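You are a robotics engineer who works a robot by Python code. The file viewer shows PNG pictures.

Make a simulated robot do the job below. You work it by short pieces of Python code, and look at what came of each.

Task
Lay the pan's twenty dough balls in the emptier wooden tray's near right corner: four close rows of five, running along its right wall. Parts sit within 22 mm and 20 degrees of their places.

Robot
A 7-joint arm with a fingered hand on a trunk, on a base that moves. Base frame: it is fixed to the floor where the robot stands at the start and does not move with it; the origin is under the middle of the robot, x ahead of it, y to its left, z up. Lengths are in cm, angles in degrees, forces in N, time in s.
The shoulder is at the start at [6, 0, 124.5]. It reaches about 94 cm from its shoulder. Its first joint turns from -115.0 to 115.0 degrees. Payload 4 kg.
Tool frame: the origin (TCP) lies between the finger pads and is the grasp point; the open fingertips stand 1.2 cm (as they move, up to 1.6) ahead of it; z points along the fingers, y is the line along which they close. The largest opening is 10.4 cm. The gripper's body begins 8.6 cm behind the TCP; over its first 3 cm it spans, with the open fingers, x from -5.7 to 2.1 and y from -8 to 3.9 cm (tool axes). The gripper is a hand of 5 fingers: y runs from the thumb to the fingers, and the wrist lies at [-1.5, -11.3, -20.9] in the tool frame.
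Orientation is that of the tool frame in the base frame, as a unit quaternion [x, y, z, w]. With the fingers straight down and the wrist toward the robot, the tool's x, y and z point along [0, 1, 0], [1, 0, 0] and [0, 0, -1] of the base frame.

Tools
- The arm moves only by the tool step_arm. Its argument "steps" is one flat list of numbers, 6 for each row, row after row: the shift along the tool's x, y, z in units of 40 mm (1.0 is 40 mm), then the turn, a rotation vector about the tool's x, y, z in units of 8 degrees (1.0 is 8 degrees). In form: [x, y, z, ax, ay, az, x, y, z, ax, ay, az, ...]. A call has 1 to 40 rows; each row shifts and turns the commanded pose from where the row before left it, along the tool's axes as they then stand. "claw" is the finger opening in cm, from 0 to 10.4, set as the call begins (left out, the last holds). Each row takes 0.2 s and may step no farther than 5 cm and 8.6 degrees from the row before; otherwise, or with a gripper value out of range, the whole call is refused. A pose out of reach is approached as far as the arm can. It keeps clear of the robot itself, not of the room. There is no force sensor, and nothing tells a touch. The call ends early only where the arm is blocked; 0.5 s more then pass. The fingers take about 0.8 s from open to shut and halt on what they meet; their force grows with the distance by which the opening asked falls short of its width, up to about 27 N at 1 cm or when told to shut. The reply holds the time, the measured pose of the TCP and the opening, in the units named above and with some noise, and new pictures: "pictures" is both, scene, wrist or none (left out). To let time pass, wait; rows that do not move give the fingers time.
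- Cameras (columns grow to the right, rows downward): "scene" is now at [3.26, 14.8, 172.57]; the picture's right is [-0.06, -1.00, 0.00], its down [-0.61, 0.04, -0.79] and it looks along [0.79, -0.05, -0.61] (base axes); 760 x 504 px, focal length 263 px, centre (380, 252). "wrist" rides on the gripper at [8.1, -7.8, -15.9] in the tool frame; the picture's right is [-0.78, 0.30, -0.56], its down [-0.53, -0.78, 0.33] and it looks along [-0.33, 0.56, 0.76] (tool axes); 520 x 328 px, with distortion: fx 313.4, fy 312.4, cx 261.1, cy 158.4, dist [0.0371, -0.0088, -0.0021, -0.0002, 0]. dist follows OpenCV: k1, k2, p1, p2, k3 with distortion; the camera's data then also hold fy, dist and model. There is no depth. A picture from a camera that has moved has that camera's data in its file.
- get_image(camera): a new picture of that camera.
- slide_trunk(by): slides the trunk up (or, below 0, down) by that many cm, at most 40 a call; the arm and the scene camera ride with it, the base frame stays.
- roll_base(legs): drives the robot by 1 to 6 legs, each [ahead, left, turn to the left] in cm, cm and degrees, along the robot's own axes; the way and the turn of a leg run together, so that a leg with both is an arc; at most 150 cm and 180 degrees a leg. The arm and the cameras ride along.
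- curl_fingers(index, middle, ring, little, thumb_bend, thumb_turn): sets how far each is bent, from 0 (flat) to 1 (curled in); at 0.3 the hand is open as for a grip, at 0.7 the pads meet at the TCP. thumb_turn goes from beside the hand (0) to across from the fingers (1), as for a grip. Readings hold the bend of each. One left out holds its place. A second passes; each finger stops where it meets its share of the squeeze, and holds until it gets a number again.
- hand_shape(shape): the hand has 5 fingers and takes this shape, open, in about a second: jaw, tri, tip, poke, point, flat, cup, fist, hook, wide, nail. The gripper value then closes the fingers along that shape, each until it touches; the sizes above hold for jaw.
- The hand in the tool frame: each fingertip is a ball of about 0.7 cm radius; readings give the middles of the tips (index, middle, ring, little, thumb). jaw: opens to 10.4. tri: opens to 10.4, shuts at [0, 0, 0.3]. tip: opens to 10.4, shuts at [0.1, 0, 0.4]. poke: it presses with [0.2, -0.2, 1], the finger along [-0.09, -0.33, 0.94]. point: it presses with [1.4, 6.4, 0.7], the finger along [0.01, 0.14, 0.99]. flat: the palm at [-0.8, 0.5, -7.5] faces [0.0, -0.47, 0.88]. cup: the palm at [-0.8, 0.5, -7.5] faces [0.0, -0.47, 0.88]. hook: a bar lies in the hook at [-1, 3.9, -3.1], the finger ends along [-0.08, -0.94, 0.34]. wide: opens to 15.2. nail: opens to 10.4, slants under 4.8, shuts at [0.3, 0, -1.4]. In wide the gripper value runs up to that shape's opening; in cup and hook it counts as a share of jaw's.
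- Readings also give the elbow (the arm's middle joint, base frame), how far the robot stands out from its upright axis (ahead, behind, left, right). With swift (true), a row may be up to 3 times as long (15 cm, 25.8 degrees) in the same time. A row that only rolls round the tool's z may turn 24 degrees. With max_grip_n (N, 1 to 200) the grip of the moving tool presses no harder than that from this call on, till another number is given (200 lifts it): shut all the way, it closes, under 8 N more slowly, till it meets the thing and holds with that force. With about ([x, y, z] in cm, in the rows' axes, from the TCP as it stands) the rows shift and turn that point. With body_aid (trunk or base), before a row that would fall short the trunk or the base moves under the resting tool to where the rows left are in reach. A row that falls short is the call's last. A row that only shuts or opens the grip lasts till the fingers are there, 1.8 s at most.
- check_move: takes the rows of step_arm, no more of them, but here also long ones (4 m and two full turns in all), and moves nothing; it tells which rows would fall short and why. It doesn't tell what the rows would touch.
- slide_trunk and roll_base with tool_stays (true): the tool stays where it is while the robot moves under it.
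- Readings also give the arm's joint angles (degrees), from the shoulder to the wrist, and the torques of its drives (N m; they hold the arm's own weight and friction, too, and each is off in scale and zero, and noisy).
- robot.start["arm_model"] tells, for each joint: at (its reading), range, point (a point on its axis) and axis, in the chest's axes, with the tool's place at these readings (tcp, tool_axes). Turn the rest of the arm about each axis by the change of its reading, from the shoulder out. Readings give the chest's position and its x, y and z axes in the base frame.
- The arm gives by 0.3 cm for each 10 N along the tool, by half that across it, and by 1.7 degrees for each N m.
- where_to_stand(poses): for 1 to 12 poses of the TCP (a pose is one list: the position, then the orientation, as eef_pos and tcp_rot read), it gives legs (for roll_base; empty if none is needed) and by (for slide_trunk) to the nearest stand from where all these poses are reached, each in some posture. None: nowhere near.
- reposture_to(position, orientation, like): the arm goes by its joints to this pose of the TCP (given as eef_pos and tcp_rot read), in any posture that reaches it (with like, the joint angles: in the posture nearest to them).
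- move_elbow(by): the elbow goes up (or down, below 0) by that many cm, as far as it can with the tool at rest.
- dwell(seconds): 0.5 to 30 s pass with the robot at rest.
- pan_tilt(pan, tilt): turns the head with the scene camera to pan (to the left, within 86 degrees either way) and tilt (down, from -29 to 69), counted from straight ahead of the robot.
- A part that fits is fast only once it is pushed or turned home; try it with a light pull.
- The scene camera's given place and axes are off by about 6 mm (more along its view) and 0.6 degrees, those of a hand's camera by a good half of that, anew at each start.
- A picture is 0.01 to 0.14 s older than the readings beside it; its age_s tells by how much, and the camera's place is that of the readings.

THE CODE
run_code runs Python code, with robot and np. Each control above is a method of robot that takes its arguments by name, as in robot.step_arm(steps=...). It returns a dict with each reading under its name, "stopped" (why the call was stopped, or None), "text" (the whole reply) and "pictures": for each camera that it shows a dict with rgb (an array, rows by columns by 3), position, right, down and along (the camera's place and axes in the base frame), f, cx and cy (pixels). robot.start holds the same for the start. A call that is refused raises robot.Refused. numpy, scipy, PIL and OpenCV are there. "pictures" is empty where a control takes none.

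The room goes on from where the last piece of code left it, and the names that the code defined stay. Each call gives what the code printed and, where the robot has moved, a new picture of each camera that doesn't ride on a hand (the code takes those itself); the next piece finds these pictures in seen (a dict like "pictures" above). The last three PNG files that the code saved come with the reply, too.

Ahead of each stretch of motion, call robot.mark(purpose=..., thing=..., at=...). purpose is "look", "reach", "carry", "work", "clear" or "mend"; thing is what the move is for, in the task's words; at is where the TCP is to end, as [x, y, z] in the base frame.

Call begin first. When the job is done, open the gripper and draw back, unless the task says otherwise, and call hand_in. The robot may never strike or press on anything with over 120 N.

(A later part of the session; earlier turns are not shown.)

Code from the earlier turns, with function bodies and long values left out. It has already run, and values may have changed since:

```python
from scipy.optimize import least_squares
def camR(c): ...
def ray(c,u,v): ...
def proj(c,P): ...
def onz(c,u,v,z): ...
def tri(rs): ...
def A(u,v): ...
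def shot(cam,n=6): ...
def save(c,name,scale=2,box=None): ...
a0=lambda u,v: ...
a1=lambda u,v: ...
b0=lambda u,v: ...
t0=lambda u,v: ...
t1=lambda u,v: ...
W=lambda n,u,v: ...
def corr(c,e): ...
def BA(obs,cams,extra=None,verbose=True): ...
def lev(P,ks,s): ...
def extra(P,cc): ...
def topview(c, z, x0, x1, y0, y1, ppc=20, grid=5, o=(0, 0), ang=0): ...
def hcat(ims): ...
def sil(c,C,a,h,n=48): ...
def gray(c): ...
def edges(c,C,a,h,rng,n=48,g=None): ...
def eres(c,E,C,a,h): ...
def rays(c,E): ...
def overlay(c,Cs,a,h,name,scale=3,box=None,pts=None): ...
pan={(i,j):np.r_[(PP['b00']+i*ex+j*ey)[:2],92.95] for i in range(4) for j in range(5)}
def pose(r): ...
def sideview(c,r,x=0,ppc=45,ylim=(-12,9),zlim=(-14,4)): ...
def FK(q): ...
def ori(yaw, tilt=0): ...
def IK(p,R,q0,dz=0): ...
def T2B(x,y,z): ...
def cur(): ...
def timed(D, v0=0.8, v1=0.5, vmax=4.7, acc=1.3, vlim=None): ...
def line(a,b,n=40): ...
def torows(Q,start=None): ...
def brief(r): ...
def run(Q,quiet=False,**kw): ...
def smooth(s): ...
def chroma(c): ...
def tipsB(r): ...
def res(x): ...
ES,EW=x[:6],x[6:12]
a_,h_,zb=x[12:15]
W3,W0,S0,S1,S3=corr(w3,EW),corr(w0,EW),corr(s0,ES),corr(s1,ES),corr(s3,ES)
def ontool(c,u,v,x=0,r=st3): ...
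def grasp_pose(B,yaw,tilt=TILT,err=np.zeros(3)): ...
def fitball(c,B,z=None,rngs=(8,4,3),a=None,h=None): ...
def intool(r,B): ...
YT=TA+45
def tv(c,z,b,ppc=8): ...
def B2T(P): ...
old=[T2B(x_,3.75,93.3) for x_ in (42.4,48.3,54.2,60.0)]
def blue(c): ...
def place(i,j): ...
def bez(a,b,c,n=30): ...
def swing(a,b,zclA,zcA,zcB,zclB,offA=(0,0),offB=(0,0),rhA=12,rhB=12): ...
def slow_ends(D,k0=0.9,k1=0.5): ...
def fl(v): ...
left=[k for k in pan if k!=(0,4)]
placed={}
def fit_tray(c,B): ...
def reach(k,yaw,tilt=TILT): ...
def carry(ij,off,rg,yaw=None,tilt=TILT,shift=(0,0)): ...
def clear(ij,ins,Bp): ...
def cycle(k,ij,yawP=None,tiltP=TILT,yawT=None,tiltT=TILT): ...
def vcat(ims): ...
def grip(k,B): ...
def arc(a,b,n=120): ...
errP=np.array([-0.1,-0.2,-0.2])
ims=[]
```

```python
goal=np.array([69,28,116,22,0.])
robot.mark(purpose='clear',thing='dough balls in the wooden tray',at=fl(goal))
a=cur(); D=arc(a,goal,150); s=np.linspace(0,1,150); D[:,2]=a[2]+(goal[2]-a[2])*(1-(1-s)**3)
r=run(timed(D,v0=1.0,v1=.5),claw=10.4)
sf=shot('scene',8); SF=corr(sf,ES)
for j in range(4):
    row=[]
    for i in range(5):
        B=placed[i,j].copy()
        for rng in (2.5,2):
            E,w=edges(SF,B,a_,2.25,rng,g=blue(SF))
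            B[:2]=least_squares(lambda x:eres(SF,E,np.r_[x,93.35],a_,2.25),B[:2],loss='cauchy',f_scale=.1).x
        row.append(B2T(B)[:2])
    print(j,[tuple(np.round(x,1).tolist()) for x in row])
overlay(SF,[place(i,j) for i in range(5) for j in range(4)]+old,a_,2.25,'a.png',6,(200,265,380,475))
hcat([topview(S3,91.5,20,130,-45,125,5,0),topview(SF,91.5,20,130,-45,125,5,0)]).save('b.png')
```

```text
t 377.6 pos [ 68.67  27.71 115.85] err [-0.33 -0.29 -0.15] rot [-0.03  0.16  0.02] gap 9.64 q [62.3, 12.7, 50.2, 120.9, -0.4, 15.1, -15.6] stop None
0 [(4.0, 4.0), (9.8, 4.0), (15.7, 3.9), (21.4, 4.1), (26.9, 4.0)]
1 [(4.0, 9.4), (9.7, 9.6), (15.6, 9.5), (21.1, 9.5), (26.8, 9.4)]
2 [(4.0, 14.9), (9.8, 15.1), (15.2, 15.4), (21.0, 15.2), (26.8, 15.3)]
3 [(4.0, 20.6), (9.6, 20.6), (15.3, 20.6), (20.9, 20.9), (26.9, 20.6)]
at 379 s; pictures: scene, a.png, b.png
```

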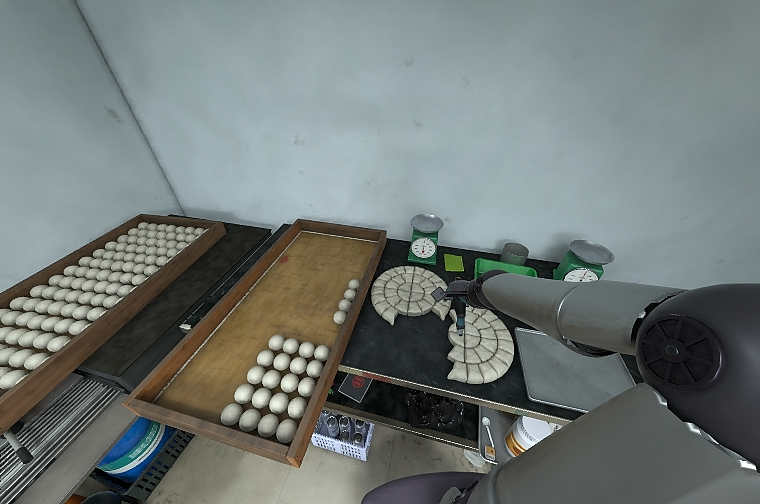

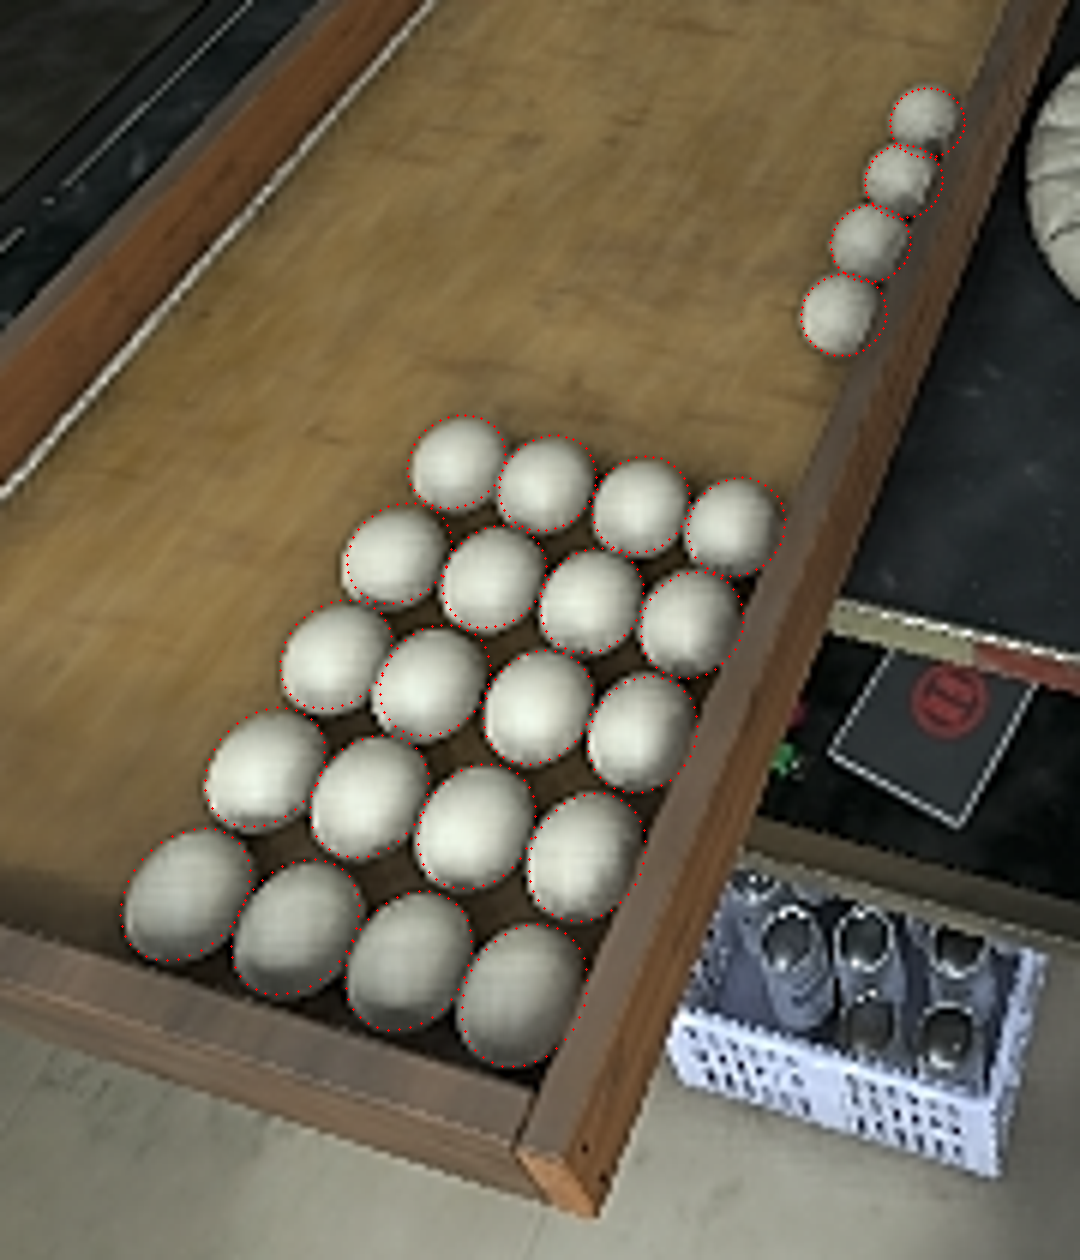

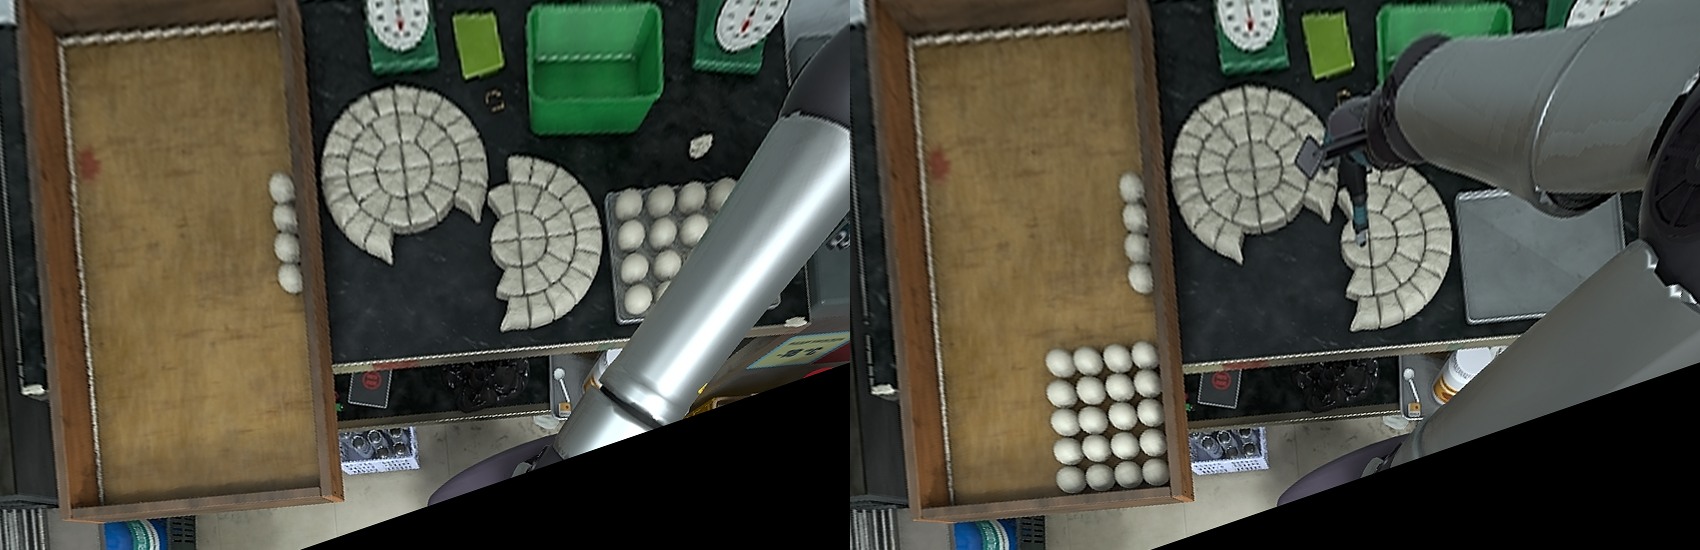

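Request:
hand_in()

```text
Handed in.
```

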